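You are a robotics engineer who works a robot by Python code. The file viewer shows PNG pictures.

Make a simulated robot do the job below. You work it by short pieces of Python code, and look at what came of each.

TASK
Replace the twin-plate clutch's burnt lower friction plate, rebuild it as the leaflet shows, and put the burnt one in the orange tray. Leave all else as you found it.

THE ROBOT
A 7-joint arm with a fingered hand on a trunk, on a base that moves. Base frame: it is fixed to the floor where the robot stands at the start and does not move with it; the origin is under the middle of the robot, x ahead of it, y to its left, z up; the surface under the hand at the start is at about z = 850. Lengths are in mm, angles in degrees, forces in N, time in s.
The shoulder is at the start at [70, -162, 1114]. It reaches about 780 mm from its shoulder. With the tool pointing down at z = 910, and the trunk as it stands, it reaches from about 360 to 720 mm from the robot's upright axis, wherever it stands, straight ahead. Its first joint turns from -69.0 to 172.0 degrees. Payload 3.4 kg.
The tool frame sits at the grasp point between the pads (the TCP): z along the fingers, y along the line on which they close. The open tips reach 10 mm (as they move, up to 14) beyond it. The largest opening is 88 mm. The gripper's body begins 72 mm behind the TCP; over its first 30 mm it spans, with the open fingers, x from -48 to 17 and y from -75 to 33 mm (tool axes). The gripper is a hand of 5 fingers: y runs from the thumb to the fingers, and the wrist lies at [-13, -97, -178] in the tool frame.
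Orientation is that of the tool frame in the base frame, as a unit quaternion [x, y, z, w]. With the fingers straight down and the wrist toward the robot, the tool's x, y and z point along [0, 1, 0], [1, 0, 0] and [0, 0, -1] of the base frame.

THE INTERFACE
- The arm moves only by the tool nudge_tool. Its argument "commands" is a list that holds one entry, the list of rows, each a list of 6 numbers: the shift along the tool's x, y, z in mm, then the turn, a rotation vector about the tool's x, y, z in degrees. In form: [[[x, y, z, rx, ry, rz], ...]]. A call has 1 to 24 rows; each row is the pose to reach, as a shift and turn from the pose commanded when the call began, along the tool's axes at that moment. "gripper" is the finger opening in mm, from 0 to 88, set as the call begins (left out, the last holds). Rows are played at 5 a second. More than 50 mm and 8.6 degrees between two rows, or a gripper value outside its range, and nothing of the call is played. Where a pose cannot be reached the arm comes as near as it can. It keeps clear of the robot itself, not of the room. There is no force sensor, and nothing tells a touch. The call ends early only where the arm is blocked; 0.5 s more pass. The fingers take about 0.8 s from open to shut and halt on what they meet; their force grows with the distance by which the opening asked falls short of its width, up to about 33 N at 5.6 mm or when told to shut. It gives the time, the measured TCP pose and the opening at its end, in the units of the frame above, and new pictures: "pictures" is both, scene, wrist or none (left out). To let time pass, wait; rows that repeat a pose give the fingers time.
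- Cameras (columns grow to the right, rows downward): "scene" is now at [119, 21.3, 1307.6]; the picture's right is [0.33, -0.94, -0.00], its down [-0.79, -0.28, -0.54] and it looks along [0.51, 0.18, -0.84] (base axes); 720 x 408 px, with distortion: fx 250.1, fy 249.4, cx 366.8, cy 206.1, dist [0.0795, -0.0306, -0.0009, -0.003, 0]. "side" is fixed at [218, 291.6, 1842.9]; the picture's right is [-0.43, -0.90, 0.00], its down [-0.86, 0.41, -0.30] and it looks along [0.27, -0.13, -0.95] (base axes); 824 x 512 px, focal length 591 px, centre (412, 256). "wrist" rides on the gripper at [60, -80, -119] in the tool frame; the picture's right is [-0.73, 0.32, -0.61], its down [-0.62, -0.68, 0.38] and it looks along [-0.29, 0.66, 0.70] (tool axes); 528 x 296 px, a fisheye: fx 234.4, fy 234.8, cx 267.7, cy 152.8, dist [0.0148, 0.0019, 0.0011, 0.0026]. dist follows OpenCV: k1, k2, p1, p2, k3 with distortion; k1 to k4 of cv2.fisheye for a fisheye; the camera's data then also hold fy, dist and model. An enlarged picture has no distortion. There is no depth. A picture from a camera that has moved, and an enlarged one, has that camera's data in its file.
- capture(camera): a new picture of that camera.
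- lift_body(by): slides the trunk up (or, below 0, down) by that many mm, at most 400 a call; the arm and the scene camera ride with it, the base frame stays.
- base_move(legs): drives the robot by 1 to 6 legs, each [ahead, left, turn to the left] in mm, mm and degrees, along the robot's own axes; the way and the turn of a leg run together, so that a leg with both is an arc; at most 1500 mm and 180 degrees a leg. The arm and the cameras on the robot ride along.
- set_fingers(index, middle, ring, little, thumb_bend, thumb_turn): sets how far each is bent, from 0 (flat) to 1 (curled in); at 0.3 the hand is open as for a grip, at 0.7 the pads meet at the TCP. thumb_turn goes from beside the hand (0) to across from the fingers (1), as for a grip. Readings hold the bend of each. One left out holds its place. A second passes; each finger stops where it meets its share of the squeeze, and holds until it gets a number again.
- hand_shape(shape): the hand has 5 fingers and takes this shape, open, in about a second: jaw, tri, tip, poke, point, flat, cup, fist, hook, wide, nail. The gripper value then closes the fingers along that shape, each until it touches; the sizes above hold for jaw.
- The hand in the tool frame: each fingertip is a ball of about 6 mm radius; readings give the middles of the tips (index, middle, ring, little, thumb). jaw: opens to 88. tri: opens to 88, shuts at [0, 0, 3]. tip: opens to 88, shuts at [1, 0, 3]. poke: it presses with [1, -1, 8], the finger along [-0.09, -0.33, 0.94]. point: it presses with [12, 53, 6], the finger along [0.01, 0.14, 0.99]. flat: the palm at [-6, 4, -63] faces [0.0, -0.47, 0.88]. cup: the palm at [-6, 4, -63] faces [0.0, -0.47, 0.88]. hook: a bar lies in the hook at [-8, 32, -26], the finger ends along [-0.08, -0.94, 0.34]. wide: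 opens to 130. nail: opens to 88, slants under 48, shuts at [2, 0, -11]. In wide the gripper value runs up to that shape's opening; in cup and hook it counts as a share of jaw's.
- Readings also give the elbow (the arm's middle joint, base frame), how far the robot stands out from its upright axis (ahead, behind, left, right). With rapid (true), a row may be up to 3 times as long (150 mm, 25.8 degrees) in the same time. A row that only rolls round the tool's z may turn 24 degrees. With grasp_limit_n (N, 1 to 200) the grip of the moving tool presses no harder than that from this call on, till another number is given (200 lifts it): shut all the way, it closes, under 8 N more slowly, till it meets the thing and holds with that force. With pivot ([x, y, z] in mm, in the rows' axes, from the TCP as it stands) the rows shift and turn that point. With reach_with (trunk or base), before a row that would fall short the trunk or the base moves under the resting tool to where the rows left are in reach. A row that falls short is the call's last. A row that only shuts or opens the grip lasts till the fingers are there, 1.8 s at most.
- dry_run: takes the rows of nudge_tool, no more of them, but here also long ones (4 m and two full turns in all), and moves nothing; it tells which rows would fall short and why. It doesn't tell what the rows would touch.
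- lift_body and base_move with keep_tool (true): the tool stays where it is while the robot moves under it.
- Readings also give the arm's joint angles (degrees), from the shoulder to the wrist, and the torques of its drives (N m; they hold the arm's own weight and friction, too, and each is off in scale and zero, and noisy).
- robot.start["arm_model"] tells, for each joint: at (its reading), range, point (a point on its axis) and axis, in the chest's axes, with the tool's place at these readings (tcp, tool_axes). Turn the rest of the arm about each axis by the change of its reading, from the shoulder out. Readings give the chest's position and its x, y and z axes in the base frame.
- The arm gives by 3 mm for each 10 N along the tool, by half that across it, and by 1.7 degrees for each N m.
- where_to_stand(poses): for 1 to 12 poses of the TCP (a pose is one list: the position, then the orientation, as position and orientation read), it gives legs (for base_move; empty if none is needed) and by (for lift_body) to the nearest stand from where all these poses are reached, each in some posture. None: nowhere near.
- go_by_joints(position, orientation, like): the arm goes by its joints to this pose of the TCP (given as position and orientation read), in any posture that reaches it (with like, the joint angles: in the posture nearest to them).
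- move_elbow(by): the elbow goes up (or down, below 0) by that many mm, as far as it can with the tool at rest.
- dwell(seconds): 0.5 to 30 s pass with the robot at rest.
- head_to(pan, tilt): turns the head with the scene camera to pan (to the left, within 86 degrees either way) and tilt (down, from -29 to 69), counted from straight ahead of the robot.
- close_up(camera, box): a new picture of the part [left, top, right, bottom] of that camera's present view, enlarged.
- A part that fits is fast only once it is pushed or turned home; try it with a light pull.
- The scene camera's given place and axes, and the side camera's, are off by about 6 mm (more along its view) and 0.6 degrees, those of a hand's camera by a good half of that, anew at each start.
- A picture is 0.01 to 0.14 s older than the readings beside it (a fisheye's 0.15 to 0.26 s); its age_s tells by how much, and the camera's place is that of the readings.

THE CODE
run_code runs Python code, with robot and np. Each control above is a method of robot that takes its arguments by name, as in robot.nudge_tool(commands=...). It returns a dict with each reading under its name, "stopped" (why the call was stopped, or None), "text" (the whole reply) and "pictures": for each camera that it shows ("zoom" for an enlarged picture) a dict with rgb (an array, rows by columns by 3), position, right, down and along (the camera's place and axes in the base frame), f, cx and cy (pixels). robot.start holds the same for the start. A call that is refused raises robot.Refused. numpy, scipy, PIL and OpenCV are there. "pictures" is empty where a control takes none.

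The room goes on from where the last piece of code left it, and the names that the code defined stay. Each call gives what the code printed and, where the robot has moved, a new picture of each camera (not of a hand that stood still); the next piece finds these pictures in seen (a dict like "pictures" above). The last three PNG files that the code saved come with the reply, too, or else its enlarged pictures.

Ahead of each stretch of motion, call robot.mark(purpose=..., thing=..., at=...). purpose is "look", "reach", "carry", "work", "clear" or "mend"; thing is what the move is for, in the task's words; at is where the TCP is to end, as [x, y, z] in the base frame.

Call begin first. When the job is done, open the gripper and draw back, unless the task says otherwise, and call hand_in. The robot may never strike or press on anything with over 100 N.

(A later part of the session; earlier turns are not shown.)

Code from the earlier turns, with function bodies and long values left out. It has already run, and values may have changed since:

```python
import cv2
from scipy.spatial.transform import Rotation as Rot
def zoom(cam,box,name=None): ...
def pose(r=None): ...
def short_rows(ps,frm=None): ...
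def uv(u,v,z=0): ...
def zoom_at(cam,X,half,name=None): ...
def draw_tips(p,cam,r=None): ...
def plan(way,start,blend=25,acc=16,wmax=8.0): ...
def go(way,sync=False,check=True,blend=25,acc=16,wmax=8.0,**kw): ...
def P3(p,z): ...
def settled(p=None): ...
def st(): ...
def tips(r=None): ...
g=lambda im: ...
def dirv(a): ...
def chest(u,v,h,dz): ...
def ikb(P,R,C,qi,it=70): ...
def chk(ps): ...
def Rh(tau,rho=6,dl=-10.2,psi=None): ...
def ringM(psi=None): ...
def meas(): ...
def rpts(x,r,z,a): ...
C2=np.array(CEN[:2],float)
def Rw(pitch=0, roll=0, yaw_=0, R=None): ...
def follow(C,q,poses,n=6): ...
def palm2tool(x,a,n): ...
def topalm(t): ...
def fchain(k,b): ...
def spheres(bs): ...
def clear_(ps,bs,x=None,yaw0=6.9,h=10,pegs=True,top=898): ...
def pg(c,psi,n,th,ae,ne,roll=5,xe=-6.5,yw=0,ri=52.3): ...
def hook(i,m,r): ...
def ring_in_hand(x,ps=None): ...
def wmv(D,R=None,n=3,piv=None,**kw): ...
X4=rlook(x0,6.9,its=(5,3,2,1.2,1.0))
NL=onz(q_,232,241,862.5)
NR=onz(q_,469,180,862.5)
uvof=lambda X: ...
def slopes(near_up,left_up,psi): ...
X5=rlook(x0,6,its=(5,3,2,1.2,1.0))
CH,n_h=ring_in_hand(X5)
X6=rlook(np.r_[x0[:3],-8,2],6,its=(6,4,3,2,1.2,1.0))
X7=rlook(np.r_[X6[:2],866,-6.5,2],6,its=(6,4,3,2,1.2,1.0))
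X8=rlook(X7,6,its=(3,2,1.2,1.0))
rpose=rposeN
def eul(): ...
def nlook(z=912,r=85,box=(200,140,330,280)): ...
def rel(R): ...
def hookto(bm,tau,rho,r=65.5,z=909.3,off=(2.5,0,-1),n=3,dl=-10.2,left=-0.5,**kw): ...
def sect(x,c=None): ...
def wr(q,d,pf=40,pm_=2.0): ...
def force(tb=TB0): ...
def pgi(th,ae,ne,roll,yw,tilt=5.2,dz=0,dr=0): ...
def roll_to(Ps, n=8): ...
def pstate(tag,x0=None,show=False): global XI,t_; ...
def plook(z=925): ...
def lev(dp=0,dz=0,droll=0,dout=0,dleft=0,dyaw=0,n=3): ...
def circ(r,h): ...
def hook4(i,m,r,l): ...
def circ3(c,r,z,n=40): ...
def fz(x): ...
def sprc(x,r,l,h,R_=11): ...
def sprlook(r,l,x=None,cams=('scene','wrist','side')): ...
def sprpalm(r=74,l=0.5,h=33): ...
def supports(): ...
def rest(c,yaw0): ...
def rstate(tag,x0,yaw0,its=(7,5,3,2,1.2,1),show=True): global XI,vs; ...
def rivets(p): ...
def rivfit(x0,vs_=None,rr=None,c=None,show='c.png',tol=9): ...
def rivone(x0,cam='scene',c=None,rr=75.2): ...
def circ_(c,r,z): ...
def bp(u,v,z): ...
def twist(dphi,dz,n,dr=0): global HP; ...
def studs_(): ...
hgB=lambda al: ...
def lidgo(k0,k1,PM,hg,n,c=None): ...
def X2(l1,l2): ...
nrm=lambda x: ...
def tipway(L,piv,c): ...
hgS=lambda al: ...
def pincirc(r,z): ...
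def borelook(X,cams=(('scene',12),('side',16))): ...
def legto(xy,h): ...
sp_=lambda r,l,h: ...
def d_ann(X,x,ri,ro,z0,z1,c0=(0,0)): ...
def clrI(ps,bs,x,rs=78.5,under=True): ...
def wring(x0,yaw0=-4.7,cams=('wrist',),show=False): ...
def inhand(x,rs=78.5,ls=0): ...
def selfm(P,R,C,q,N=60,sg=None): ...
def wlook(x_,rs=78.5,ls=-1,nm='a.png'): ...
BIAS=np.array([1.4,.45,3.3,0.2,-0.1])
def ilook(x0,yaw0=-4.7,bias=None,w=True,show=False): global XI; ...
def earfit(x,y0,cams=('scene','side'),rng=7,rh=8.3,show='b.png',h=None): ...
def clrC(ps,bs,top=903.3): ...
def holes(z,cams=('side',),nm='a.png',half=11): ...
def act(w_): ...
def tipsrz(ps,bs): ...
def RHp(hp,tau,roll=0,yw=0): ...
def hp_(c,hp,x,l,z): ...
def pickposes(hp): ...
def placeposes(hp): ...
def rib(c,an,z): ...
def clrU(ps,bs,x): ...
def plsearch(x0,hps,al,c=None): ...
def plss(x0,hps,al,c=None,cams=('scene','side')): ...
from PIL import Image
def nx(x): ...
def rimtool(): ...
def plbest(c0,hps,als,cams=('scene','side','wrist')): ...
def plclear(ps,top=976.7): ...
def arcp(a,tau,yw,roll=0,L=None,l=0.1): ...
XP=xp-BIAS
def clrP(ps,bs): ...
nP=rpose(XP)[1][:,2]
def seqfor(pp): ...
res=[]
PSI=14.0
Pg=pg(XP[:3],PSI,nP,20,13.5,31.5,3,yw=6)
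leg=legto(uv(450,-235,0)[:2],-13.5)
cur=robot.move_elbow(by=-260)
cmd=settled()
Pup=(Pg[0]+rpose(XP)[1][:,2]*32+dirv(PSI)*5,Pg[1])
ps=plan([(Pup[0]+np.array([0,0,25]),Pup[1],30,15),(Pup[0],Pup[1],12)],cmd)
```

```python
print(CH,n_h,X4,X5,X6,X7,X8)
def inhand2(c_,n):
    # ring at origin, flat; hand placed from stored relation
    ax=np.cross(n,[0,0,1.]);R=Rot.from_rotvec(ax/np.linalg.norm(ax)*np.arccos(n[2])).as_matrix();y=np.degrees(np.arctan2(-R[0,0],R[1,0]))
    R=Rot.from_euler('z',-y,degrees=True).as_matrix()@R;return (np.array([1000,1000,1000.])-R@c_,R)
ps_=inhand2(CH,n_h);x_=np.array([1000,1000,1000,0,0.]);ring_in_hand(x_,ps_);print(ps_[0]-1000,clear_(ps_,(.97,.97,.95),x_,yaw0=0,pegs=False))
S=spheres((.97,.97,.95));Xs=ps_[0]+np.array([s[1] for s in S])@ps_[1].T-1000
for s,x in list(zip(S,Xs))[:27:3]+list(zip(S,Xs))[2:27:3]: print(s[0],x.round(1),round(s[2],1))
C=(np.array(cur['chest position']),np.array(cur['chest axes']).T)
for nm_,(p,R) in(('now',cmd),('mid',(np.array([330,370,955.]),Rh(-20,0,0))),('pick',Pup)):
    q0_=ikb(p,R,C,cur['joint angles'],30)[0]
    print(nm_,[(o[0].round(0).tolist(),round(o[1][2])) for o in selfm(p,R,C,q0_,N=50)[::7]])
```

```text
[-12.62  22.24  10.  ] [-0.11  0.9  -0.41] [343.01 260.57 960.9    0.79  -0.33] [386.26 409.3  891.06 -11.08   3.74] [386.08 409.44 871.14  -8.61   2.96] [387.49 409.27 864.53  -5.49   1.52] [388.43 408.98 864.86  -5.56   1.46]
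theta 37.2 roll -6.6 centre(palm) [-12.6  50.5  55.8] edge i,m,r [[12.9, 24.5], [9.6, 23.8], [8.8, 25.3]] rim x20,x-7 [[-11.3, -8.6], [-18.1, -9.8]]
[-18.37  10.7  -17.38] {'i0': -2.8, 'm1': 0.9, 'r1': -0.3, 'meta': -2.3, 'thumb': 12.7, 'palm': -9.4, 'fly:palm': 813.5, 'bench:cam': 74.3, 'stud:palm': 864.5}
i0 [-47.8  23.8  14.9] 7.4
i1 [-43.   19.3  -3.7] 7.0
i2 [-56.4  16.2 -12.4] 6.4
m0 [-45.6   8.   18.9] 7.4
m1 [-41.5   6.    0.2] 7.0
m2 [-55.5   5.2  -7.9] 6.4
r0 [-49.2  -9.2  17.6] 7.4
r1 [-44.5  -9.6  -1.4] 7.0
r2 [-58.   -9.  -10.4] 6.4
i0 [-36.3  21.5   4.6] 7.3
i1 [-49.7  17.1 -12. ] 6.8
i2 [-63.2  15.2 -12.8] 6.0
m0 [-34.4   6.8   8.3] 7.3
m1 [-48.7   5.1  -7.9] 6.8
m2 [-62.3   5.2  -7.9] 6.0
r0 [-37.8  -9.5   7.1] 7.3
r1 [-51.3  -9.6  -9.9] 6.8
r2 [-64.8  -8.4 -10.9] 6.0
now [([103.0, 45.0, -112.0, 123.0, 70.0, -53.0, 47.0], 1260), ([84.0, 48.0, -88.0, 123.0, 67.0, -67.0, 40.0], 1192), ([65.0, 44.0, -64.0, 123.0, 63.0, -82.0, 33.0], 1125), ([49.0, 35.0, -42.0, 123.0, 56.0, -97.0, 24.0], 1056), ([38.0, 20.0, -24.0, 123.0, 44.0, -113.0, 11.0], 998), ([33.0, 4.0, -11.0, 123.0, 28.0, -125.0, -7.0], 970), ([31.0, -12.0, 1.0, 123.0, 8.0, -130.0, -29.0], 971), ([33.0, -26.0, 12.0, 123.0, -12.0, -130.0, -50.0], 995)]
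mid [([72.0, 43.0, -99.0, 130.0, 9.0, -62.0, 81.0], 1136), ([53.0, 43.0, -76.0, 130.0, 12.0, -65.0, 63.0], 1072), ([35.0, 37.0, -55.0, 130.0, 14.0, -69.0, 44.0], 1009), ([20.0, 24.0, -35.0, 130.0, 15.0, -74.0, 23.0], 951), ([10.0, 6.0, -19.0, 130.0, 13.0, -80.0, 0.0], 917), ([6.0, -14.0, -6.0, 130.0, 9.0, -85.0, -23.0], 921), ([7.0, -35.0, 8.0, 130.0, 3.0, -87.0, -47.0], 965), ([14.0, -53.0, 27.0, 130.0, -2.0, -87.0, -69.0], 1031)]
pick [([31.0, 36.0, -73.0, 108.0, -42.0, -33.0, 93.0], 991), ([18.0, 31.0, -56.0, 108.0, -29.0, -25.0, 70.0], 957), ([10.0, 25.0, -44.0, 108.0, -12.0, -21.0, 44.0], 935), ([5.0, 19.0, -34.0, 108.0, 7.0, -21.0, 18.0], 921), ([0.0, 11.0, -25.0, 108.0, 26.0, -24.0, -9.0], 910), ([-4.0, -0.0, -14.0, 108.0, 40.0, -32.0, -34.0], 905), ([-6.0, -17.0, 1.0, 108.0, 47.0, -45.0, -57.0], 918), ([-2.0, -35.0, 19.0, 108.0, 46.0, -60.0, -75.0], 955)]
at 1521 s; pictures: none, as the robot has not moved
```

```python
BS=(.885,.885,.875)
def tipm(bs): return np.mean([palm2tool(*fchain(k,b)[3]) for k,b in zip('imr',bs)],0)
def hpose(c,psi,w,ro,r,z,bs=BS,yw=6,lat=-2):
    # world pitch w, mean fingertip at radius r on the near side and height z
    R=pg(np.zeros(3),psi,(0,0,1),w,0,0,ro,yw=yw)[1];return (P3(np.array(c)[:2]-r*dirv(psi)[:2]+lat*dirv(psi+90)[:2],z)-R@tipm(bs),R)
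def tipz(ps,bs,c,psi):
    Y=np.array([ps[0]+ps[1]@palm2tool(*fchain(k,b)[3]) for k,b in zip('imr',bs)]);d=Y[:,:2]-np.array(c)[:2];return np.c_[np.hypot(*d.T),Y[:,2]].round(1).tolist()
XPm=np.r_[XP[:2],861.5,XP[3:]]
print('edge z',rpts(XPm,52.3,0,np.radians(180+PSI+np.array([-18,0,18])))[:,2].round(1))
for w,ro,r,z in[(12,-2,42,880),(12,-2,42,858),(15,-2,52,858),(18,-2,58,858),(22,-2,60,858),(26,-3,60,858),(26,-3,57,859)]:
    ps=hpose(XP,PSI,w,ro,r,z);print((w,ro,r,z),tipz(ps,BS,XP,PSI),clear_(ps,BS,XPm,yaw0=7.0))
    ring_in_hand(XPm,ps)
print([np.hypot(*(np.array(n)[:2]-XP[:2])).round(0) for n in(NL,NR)],[(np.array(n)[:2]-XP[:2])@ringM()[:2,:2] for n in(NL,NR)])
```

```text
edge z [867.  866.4 865.3]
(12, -2, 42, 880) [[43.6, 878.3], [40.0, 881.4], [45.8, 880.3]] {'i2': 1.5, 'm2': 6.3, 'r2': 1.5, 'meta': 13.9, 'thumb': 13.9, 'palm': 22.7, 'fly:palm': 86.4, 'bench:i2': 21.8, 'stud:palm': 106.4}
theta 17.0 roll -5.4 centre(palm) [-9.2 36.8 65.1] edge i,m,r [[-10.6, 49.0], [-13.1, 49.5], [-12.2, 51.3]] rim x20,x-7 [[-45.1, 26.6], [-50.5, 27.6]]
(12, -2, 42, 858) [[43.6, 856.3], [40.0, 859.4], [45.8, 858.3]] {'i2': 7.5, 'm2': 8.0, 'r2': 3.5, 'meta': -6.4, 'thumb': -6.4, 'palm': 1.7, 'fly:palm': 85.0, 'bench:i2': -0.2, 'stud:palm': 106.4}
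theta 17.0 roll -5.4 centre(palm) [-9.9 41.3 43.6] edge i,m,r [[-5.8, 27.5], [-8.5, 28.0], [-7.8, 29.6]] rim x20,x-7 [[-40.3, 5.1], [-45.9, 6.0]]
(15, -2, 52, 858) [[53.4, 856.4], [50.0, 859.5], [55.4, 858.1]] {'i2': 3.7, 'm2': 1.1, 'r2': 0.6, 'meta': -3.0, 'thumb': 3.2, 'palm': 3.2, 'fly:palm': 86.2, 'bench:i2': -0.1, 'stud:palm': 107.5}
theta 20.0 roll -5.4 centre(palm) [-11.   50.6  48.4] edge i,m,r [[4.7, 29.9], [1.8, 30.1], [2.1, 31.7]] rim x20,x-7 [[-28.5, 5.7], [-34.5, 6.2]]
(18, -2, 58, 858) [[59.2, 856.4], [56.1, 859.6], [61.1, 858.0]] {'i1': 0.7, 'm2': -0.4, 'r1': -0.7, 'meta': 0.8, 'thumb': 9.4, 'palm': 5.7, 'fly:palm': 86.9, 'bench:i2': -0.1, 'stud:palm': 108.2}
theta 23.0 roll -5.4 centre(palm) [-11.6  55.7  52.9] edge i,m,r [[11.0, 32.1], [7.9, 32.1], [8.0, 33.6]] rim x20,x-7 [[-20.8, 6.2], [-27.1, 6.3]]
(22, -2, 60, 858) [[61.1, 856.4], [58.2, 859.7], [63.1, 857.8]] {'i1': -2.0, 'm2': -1.6, 'r1': -2.4, 'meta': 3.0, 'thumb': 12.2, 'palm': 5.0, 'fly:palm': 87.0, 'bench:i2': -0.1, 'stud:palm': 108.4}
theta 27.0 roll -5.4 centre(palm) [-11.8  56.3  57.5] edge i,m,r [[13.3, 33.7], [10.2, 33.4], [10.1, 34.9]] rim x20,x-7 [[-16.7, 5.6], [-22.9, 5.3]]
(26, -3, 60, 858) [[61.0, 856.3], [58.4, 859.8], [63.0, 857.9]] {'i1': -2.7, 'm2': -2.1, 'r1': -3.4, 'meta': 3.9, 'thumb': 13.0, 'palm': 3.5, 'fly:palm': 87.7, 'bench:i2': -0.2, 'stud:palm': 109.2}
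theta 31.1 roll -6.4 centre(palm) [-11.9  54.8  61.5] edge i,m,r [[13.8, 34.5], [10.6, 34.2], [10.2, 35.8]] rim x20,x-7 [[-14.0, 4.1], [-20.5, 3.8]]
(26, -3, 57, 859) [[58.1, 857.3], [55.4, 860.8], [60.1, 858.9]] {'i1': -0.2, 'm2': -1.9, 'r2': -1.9, 'meta': 1.3, 'thumb': 10.3, 'palm': 2.9, 'fly:palm': 87.3, 'bench:i2': 0.8, 'stud:palm': 108.8}
theta 31.1 roll -6.4 centre(palm) [-11.5  51.7  61.1] edge i,m,r [[10.5, 34.0], [7.4, 33.7], [7.1, 35.5]] rim x20,x-7 [[-17.3, 3.7], [-23.7, 3.4]]
[np.float64(65.0), np.float64(63.0)] [array([-16.06,  62.9 ]), array([ 41.55, -47.27])]
at 1521 s; pictures: none, as the robot has not moved
```

```python
HPs=lambda w,ro,r,z:hpose(XP,PSI,w,ro,r,z,lat=-1)
way=[(*HPs(2,0,36,925),30,18),(*HPs(4,-1,39,888),12)]
ps=plan(way,cmd,acc=10,wmax=6);print(len(ps),chk(ps))
for p_ in ps[-6:]: print(p_[0].round(0),clear_(p_,BS,XPm,yaw0=7.0))
way2=[(*HPs(5,-1,41,866),7,4),(*HPs(7,-1,44,858.5),4,3),(*HPs(13,-2,51,858.5),4,3),(*HPs(20,-2,57,858.5),4)]
ps2=plan(way2,ps[-1],acc=4,wmax=3.5);print(len(ps2),short_rows(ps+ps2[::2],cmd)[1][:100])
for p_ in ps2: print(tipz(p_,BS,XP,PSI)[1],clear_(p_,BS,XPm,yaw0=7.0))
```

```text
13 ok
[367. 404. 917.] {'i2': 53.7, 'm2': 56.7, 'r1': 55.2, 'meta': 81.5, 'thumb': 80.7, 'palm': 93.3, 'fly:r1': 99.3, 'bench:i1': 77.9, 'stud:palm': 98.5}
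[372. 410. 909.] {'i2': 44.9, 'm2': 48.5, 'r2': 47.8, 'meta': 70.6, 'thumb': 69.6, 'palm': 81.2, 'fly:r2': 101.1, 'bench:i1': 69.2, 'stud:palm': 102.4}
[374. 413. 902.] {'i2': 37.1, 'm2': 41.1, 'r2': 39.9, 'meta': 61.5, 'thumb': 60.3, 'palm': 71.2, 'fly:r2': 101.5, 'bench:i1': 61.2, 'stud:palm': 104.6}
[375. 414. 890.] {'i2': 26.0, 'm2': 30.5, 'r2': 28.8, 'meta': 49.1, 'thumb': 48.1, 'palm': 58.8, 'fly:palm': 97.3, 'bench:i1': 49.6, 'stud:palm': 105.8}
[374. 414. 879.] {'i2': 14.9, 'm2': 19.9, 'r2': 17.5, 'meta': 36.7, 'thumb': 35.7, 'palm': 46.4, 'fly:palm': 92.4, 'bench:i1': 38.0, 'stud:palm': 106.2}
[373. 414. 871.] {'i2': 7.8, 'm2': 13.1, 'r2': 9.8, 'meta': 27.7, 'thumb': 26.8, 'palm': 37.6, 'fly:palm': 89.7, 'bench:i1': 29.6, 'stud:palm': 106.4}
15 every row is in reach
fingertips at the last pose, as now bent (base frame): [[351.0, 411.0, 847.0],
[37.4, 882.3] {'i2': 3.7, 'm2': 8.9, 'r2': 4.3, 'meta': 20.7, 'thumb': 20.0, 'palm': 30.7, 'fly:palm': 87.9, 'bench:i1': 22.8, 'stud:palm': 106.5}
[38.0, 875.4] {'i2': 3.0, 'm2': 7.1, 'r2': 1.6, 'meta': 13.5, 'thumb': 13.2, 'palm': 23.6, 'fly:palm': 86.5, 'bench:i1': 16.0, 'stud:palm': 106.6}
[38.7, 868.5] {'i2': 3.1, 'm2': 7.1, 'r2': 1.5, 'meta': 6.4, 'thumb': 6.4, 'palm': 16.3, 'fly:palm': 85.7, 'bench:i1': 9.2, 'stud:palm': 106.7}
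[39.6, 865.2] {'i2': 3.3, 'm2': 6.5, 'r2': 0.9, 'meta': 2.7, 'thumb': 2.7, 'palm': 12.5, 'fly:palm': 85.5, 'bench:i1': 6.0, 'stud:palm': 106.8}
[41.0, 861.9] {'i2': 4.3, 'm2': 5.9, 'r2': 1.0, 'meta': -1.0, 'thumb': -1.0, 'palm': 8.6, 'fly:palm': 85.6, 'bench:i2': 2.7, 'stud:palm': 106.9}
[42.8, 860.3] {'i2': 4.6, 'm2': 5.1, 'r2': 1.2, 'meta': -2.5, 'thumb': -2.5, 'palm': 6.7, 'fly:palm': 85.9, 'bench:i2': 1.1, 'stud:palm': 107.1}
[44.4, 859.8] {'i2': 4.5, 'm2': 4.1, 'r2': 1.0, 'meta': -2.2, 'thumb': -2.2, 'palm': 4.9, 'fly:palm': 86.2, 'bench:i2': 0.5, 'stud:palm': 107.5}
[46.5, 859.9] {'i2': 4.1, 'm2': 2.6, 'r2': 0.7, 'meta': -2.6, 'thumb': -0.4, 'palm': 3.9, 'fly:palm': 86.6, 'bench:i2': 0.4, 'stud:palm': 107.9}
[48.8, 860.0] {'i2': 3.5, 'm2': 1.2, 'r2': 0.2, 'meta': -2.3, 'thumb': 2.1, 'palm': 3.8, 'fly:palm': 87.1, 'bench:i2': 0.4, 'stud:palm': 108.4}
[50.6, 860.0] {'i2': 3.0, 'm2': 0.5, 'r2': 0.1, 'meta': -2.1, 'thumb': 4.2, 'palm': 4.0, 'fly:palm': 87.3, 'bench:i2': 0.4, 'stud:palm': 108.6}
[52.1, 860.1] {'i2': 2.3, 'm2': 0.3, 'r2': -0.5, 'meta': -1.3, 'thumb': 5.9, 'palm': 4.7, 'fly:palm': 87.4, 'bench:i2': 0.4, 'stud:palm': 108.7}
[53.3, 860.1] {'i2': 1.9, 'm2': -0.2, 'r2': -0.7, 'meta': -0.8, 'thumb': 7.3, 'palm': 5.6, 'fly:palm': 87.5, 'bench:i2': 0.4, 'stud:palm': 108.8}
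[54.2, 860.1] {'i2': 1.7, 'm2': -0.5, 'r2': -0.8, 'meta': -0.3, 'thumb': 8.3, 'palm': 5.4, 'fly:palm': 87.6, 'bench:i2': 0.4, 'stud:palm': 109.0}
[54.8, 860.2] {'i1': 1.2, 'm2': -0.7, 'r2': -0.8, 'meta': 0.1, 'thumb': 9.0, 'palm': 5.1, 'fly:palm': 87.7, 'bench:i2': 0.4, 'stud:palm': 109.0}
[55.2, 860.2] {'i1': 0.8, 'm2': -0.7, 'r2': -0.8, 'meta': 0.4, 'thumb': 9.5, 'palm': 5.0, 'fly:palm': 87.7, 'bench:i2': 0.4, 'stud:palm': 109.1}
at 1521 s; pictures: scene, wrist, side
```

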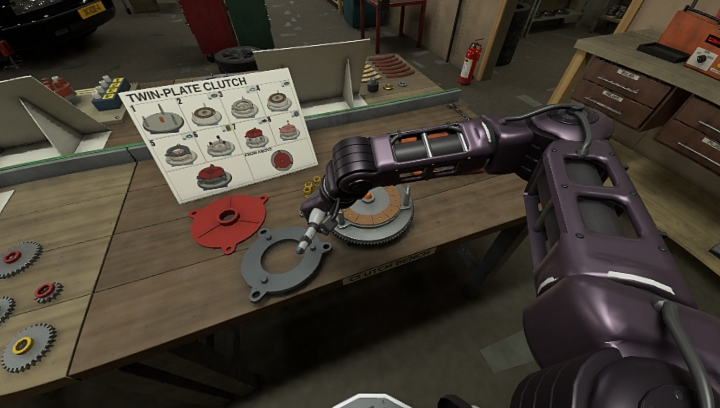

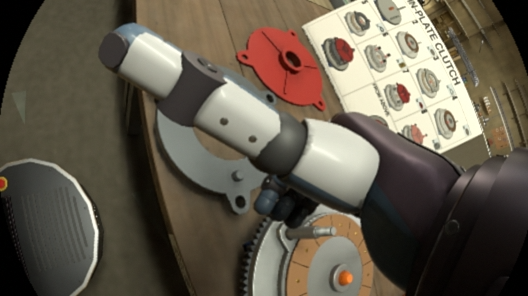

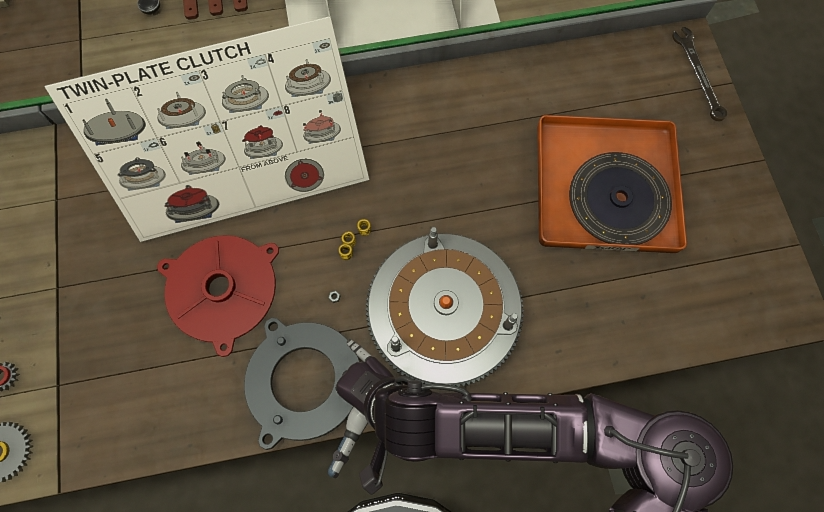

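```python
hook(*BS)
ok=go([(*HPs(2,2,36,925),30,18),(*HPs(3,2,39,888),12)],acc=10,wmax=6)
print(cur['elbow'])
if cur['elbow'][2]>990:
    cur=robot.move_elbow(by=955-cur['elbow'][2]);print(cur['stopped'],cur['joint angles'],cur['elbow'])
print(cur['bend'],tipz(meas(),BS,XP,PSI),(meas()[0]-cmd[0]).round(1));print(tips().round(1))
for cams in(('wrist',),('scene','side')):
    x_=wring(XP,yaw0=7.0,cams=cams,show=(len(cams)==1))
b=zoom_at('scene',P3(XP[:2]-45*dirv(PSI)[:2],880),26);b2=dict(b,rgb=g(b['rgb']));Image.fromarray(draw_tips(b2,'scene')).save('b.png')
```

```text
1522.1 bend [0.88, 0.88, 0.87, 0.0, 0.0, 0.05] tips [[4.6, -13.7, -28.4], [-8.1, -11.9, -28.7], [-20.2, -13.9, -30.1], [89.7, -39.3, -76.8]] None
t 1526.0 tcp [374.51 413.88 869.63] yaw 19.0 tilt [27.32 11.93] err [ 1.76 -0.54 -0.8 ] (end [ 1.35 -1.11 -1.93] ) gap 86.3 q [46.0, 34.3, -85.5, 107.1, -17.4, -40.7, 79.6] tq [9.84, 0.27, 4.96, 2.23, -0.28, 0.16, -0.01]
[73.2, 129.0, 1026.2]
None [24.5, 27.8, -56.2, 106.8, -2.4, -36.5, 43.3] [15.3, 167.1, 961.5]
[0.88, 0.88, 0.87, 0.0, 0.0, 0.05] [[39.3, 885.9], [35.1, 888.0], [41.3, 886.7]] [ 1.8 -0.5 -1.1]
[[348.6 408.8 887.3]
 [354.3 397.3 888. ]
 [355.6 384.8 888.5]
 [426.8 383.9 927.8]
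 [275.4 471.3 918.4]]
('wrist',) [388.2 407.6 862.8  -5.7   1.1] 306 0.27
('scene', 'side') [388.6 408.3 866.1  -5.4   1.2] 789 0.16
at 1527 s; pictures: scene, wrist, side, c.png, b.png
```

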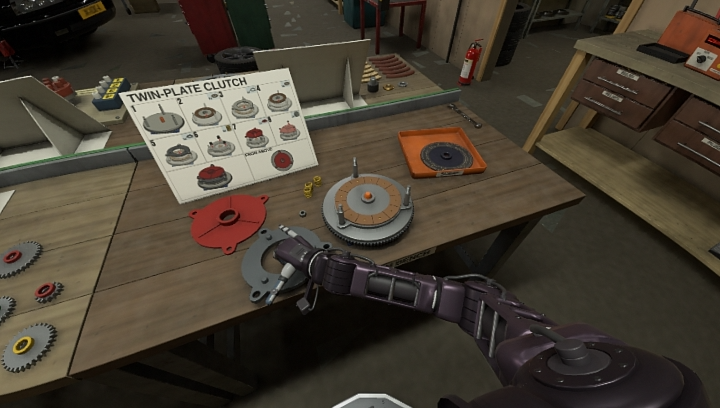

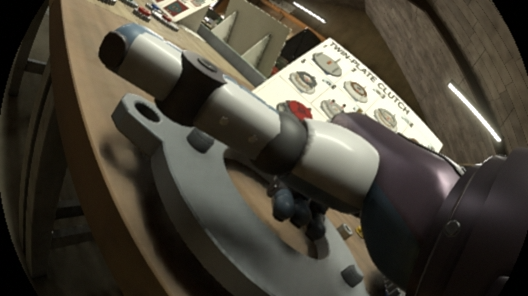

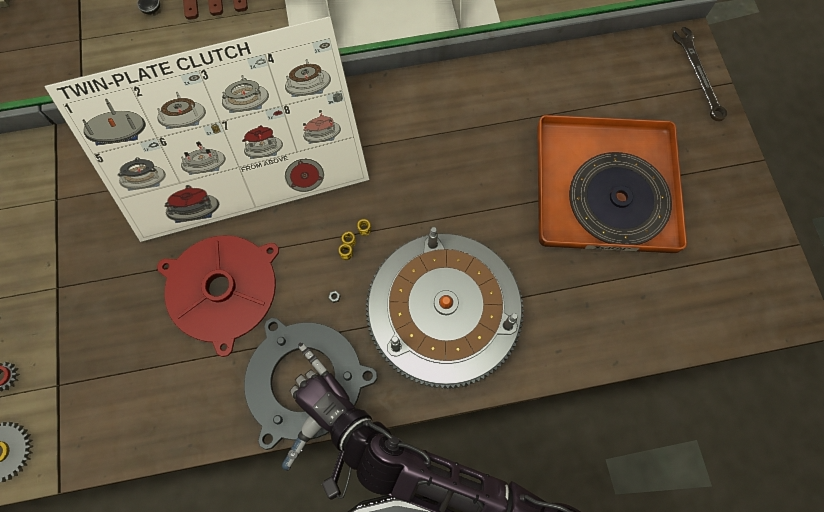

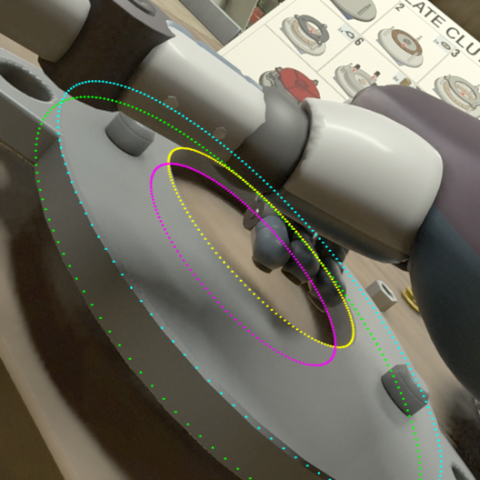

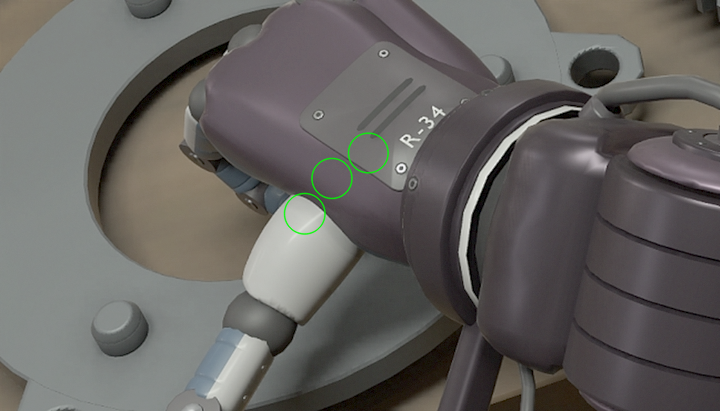

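```python
XP[:2]=[388.1,407.7];XPm=np.r_[XP[:2],862,-5.6,1.2];off=np.array([1.8,-0.5,-0.6])
def HO(w,ro,r,z):
    p,R=HPs(w,ro,r,z);return (p-off,R)
way2=[(*HO(4,2,41,866),7,4),(*HO(6,2,43.5,858.3),4,3),(*HO(12,2,51,858.1),4,3),(*HO(19,1,57,858.1),4)]
ps2=plan(way2,cmd,acc=4,wmax=3.5)
print([min(v for k,v in clear_((p+off,R),BS,XPm,yaw0=7.0).items()) for p,R in ps2])
ok=go(way2,acc=4,wmax=3.5)
print(cur['bend'],(meas()[0]-cmd[0]).round(1));print(tips().round(1))
x_=wring(XP,yaw0=7.0,cams=('wrist',),show=True);x2=wring(XP,yaw0=7.0,cams=('scene','side'));ring_in_hand(x_)
b=zoom('wrist',[200,150,360,280]);Image.fromarray(cv2.resize(g(b['rgb']),None,fx=1.5,fy=1.5,interpolation=cv2.INTER_CUBIC)).save('b.png')
```

```text
[3.9, 2.0, 1.6, 1.3, 1.9, -0.2, -0.8, -0.3, -0.4, -0.8, -0.6, -0.2, 0.0, 0.1, -0.0]
t 1530.5 tcp [359.44 410.68 849.1 ] yaw 19.2 tilt [39.08 15.34] err [ 1.27 -0.62 -0.18] (end [ 0.93  0.91 -0.88] ) gap 86.8 q [4.9, 20.0, -39.4, 99.9, -25.4, -9.3, 45.2] tq [5.95, -0.28, 3.02, 4.5, -0.1, 0.63, 0.03]
[0.88, 0.88, 0.87, 0.0, 0.0, 0.01] [ 1.1  0.1 -0.5]
[[329.7 404.3 858.5]
 [335.  392.7 859.8]
 [335.9 379.7 859.2]
 [394.7 375.  915.9]
 [250.5 465.4 874.3]]
('wrist',) [379.3 420.  862.8  -4.8  -0.8] 279 0.34
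('scene', 'side') [388.1 408.3 865.8  -5.6   1.5] 789 0.15
theta 23.8 roll 0.2 centre(palm) [ 1.4 51.3 51.3] edge i,m,r [[3.6, 30.3], [4.0, 30.4], [8.1, 32.1]] rim x20,x-7 [[-29.5, 4.8], [-30.8, 4.2]]
at 1530 s; pictures: scene, wrist, side, c.png, b.png
```

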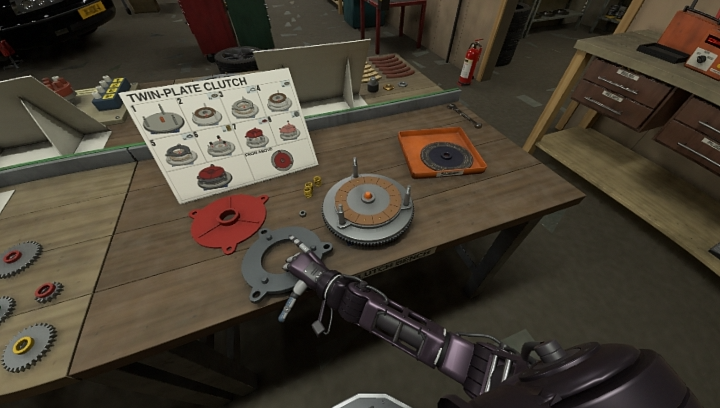

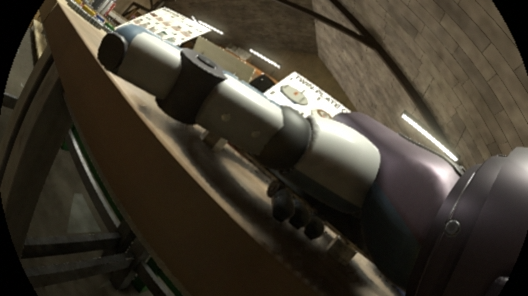

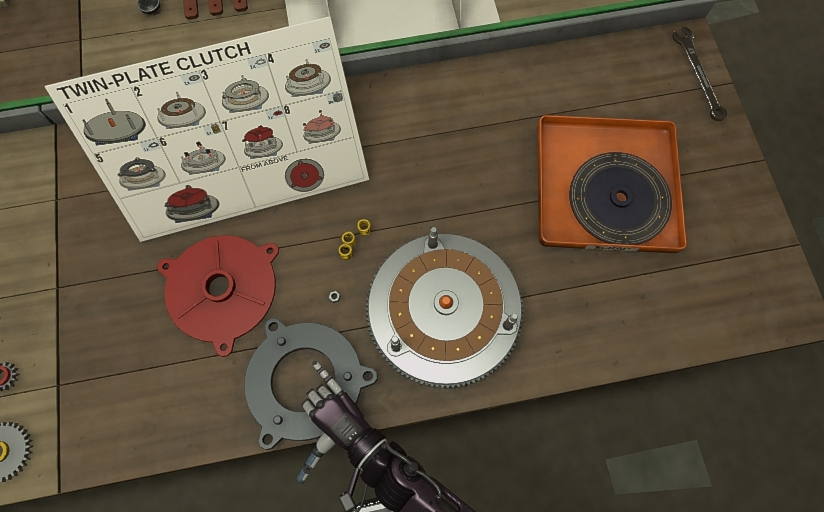

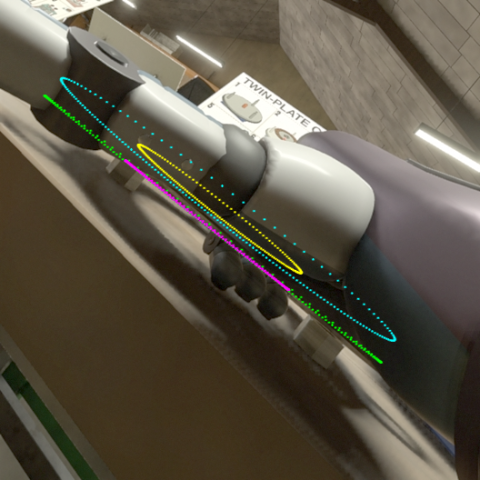

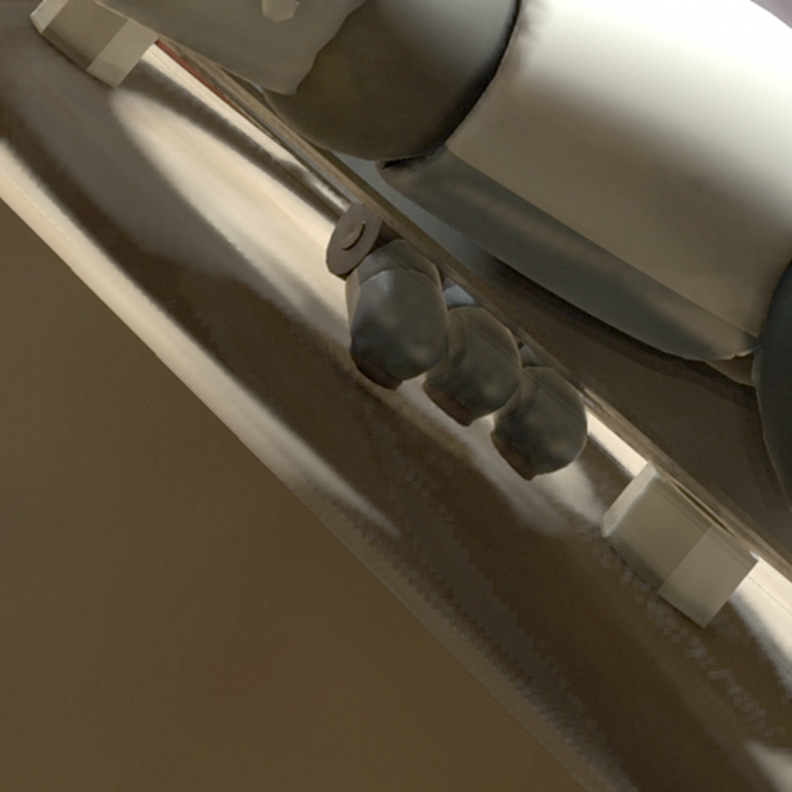

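```python
hook(1.0,1.0,1.0)
XI=wring(XP+[0,0,8,-2,0],yaw0=7.0,cams=('scene','side'))-BIAS;ring_in_hand(XI)
print([topalm(t) for t in cur['fingertips'][:3]],(meas()[0]-cmd[0]).round(1),cur['joint torques'])
b=zoom('wrist',[200,150,360,280]);Image.fromarray(cv2.resize(g(b['rgb']),None,fx=1.2,fy=1.2,interpolation=cv2.INTER_CUBIC)).save('b.png')
print(pose()[0]+pose()[1]@[60,-80,-119],uvof(pose()[0]+pose()[1]@[60,-80,-119]))
```

```text
1531.7 bend [0.94, 0.97, 0.93, 0.0, 0.0, 0.07] tips [[2.3, -10.5, -39.5], [-8.7, -15.5, -43.6], [-21.4, -16.8, -41.8], [89.0, -39.1, -75.7]] None
('scene', 'side') [385.8 407.1 866.4  -5.8   0.9] 790 0.14
theta 24.6 roll -1.8 centre(palm) [-13.9  51.7  49. ] edge i,m,r [[8.0, 28.3], [4.7, 27.2], [4.5, 27.6]] rim x20,x-7 [[-23.7, 2.2], [-29.7, 0.5]]
[array([ 2.3, -1.7, 27.6]), array([-8.7, -8.1, 26.3]), array([-21.4,  -8.4,  28.5])] [ 1.3  1.2 -2.3] [10.11, -2.49, 4.98, 8.8, -0.25, 1.8, -0.01]
[205.42 419.3  869.55] (456.2, 98.2)
at 1532 s; pictures: scene, wrist, side, b.png
```

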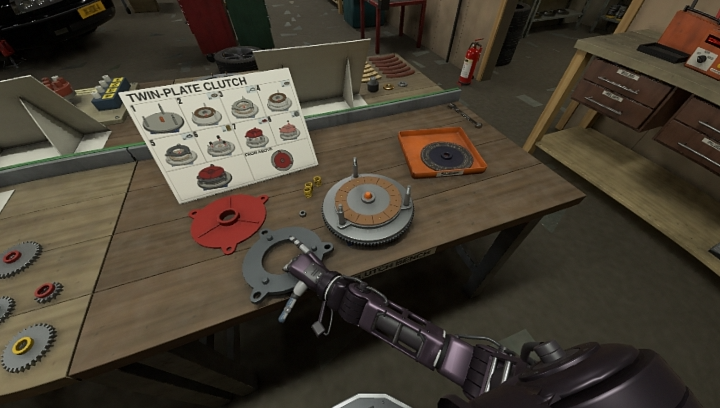

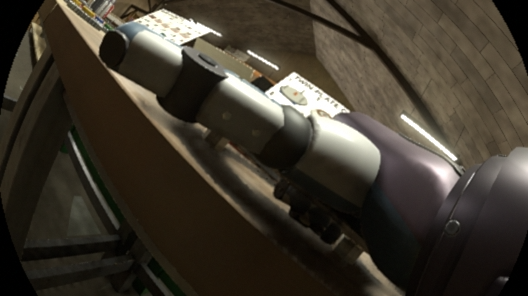

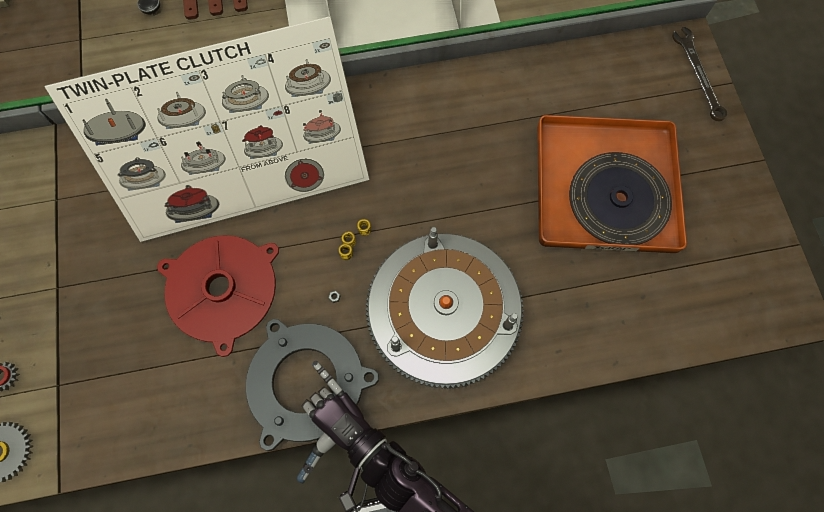

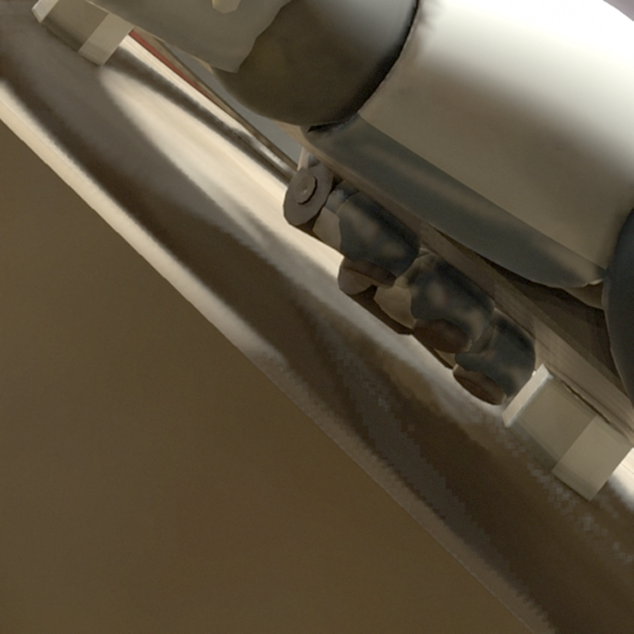

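```python
robot.mark(purpose='carry',thing='pressure ring',at=[343,160,915])
EP=palm2tool(-6.5,7,26)
ok=wmv([1,0,22],Rw(pitch=-9,roll=-2),n=7,piv=EP);st();print(cur['bend'],[topalm(t) for t in cur['fingertips'][:3]])
XI=wring(XI+BIAS+[1,0,15,-6,0],yaw0=7.0,cams=('scene','side'),show=True)-BIAS;ring_in_hand(XI)
print(rpts(XI,119,0,np.radians([7,127,247]))[:,2].round(1))
b=zoom('wrist',[200,150,360,280]);Image.fromarray(cv2.resize(g(b['rgb']),None,fx=1.2,fy=1.2,interpolation=cv2.INTER_CUBIC)).save('b.png')
```

```text
t 1534.5 tcp [363.34 411.6  875.16] yaw 22.9 tilt [45.06 15.12] err [ 0.8   0.14 -0.38] (end [ 0.15 -0.45 -0.24] ) gap 85.9 q [0.1, 14.3, -31.2, 99.7, -31.0, 1.2, 41.2] tq [9.55, -3.57, 2.72, 9.92, 0.19, 2.38, 0.05]
[0.94, 0.98, 0.94, 0.0, 0.0, 0.0] [array([ 3.2, -1.8, 27.6]), array([-7.9, -8.5, 24.6]), array([-19.7,  -9.5,  28.2])]
('scene', 'side') [384.9 399.7 881.8 -14.    5.3] 768 0.18
theta 39.6 roll -11.6 centre(palm) [-18.4  40.8  62.3] edge i,m,r [[8.5, 29.1], [3.2, 28.0], [0.2, 29.4]] rim x20,x-7 [[-13.2, -5.9], [-23.2, -7.0]]
[851.  904.5 879.9]
at 1535 s; pictures: scene, wrist, side, c.png, b.png
```

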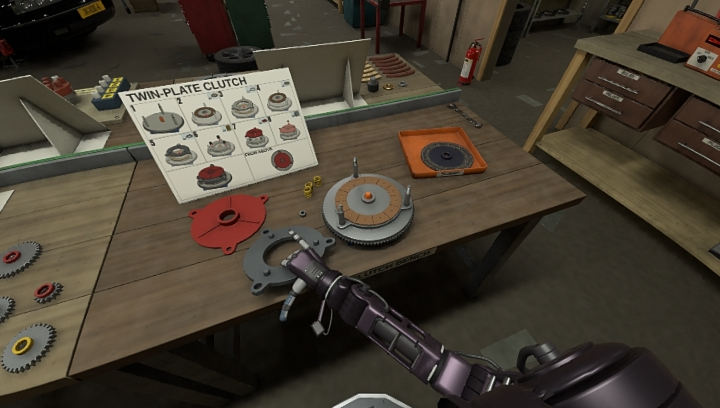

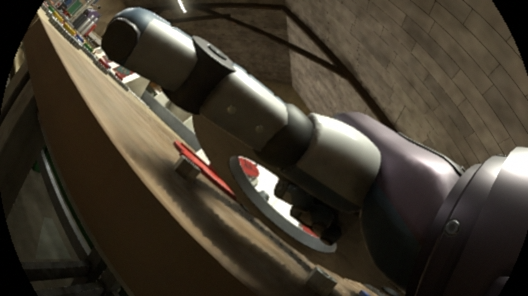

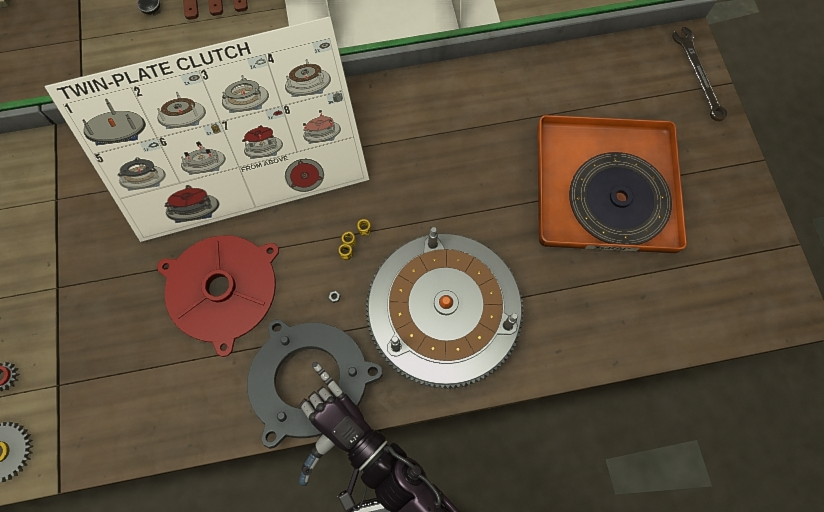

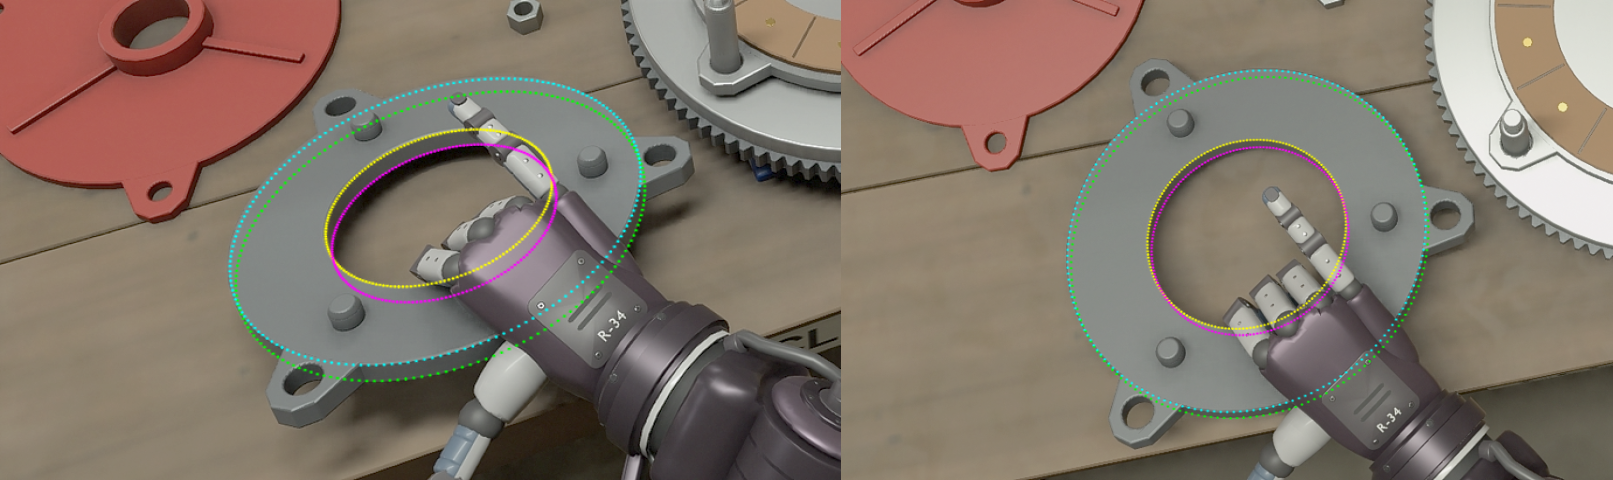

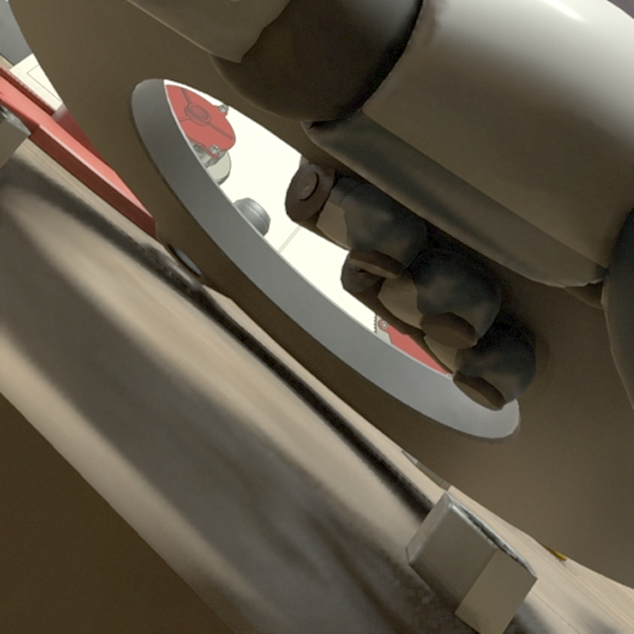

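```python
ok=wmv([1,0,8],Rw(pitch=-13,roll=-7),n=8,piv=EP);st();print(cur['bend'],[topalm(t) for t in cur['fingertips'][:3]])
XI=wring(np.r_[XI[:2]+[2,3],900,-2,0]+BIAS,yaw0=7.0,cams=('scene','side'),show=True)-BIAS;XI=wring(XI+BIAS,yaw0=7.0,cams=('scene','side'),show=True)-BIAS;ring_in_hand(XI)
print(rpts(XI,119,0,np.radians([7,127,247]))[:,2].round(1))
b=zoom('wrist',[200,150,360,280]);Image.fromarray(cv2.resize(g(b['rgb']),None,fx=1.2,fy=1.2,interpolation=cv2.INTER_CUBIC)).save('b.png')
```

```text
t 1536.6 tcp [367.53 411.84 887.55] yaw 41.8 tilt [50.88 14.38] err [ 0.21  0.99 -2.37] (end [ 1.18  0.95 -2.92] ) gap 82.1 q [-2.2, 6.7, -22.4, 93.0, -34.6, 20.2, 31.1] tq [13.48, -4.7, 1.65, 12.58, 1.01, 3.58, -0.15]
[0.95, 0.98, 0.94, 0.0, 0.0, 0.07] [array([ 3.5, -3.5, 27.7]), array([-8.3, -9.5, 25.1]), array([-21.1, -10.8,  29.6])]
('scene', 'side') [388.9 400.8 898.2  -2.4   1. ] 546 0.22
('scene', 'side') [388.1 401.  892.   -7.    0.8] 777 0.12
theta 45.5 roll -13.1 centre(palm) [-17.   35.9  67.2] edge i,m,r [[6.9, 30.2], [1.7, 29.0], [-1.3, 30.7]] rim x20,x-7 [[-10.6, -6.9], [-20.9, -8.4]]
[874.1 899.2 892.7]
at 1537 s; pictures: scene, wrist, side, c.png, b.png
```

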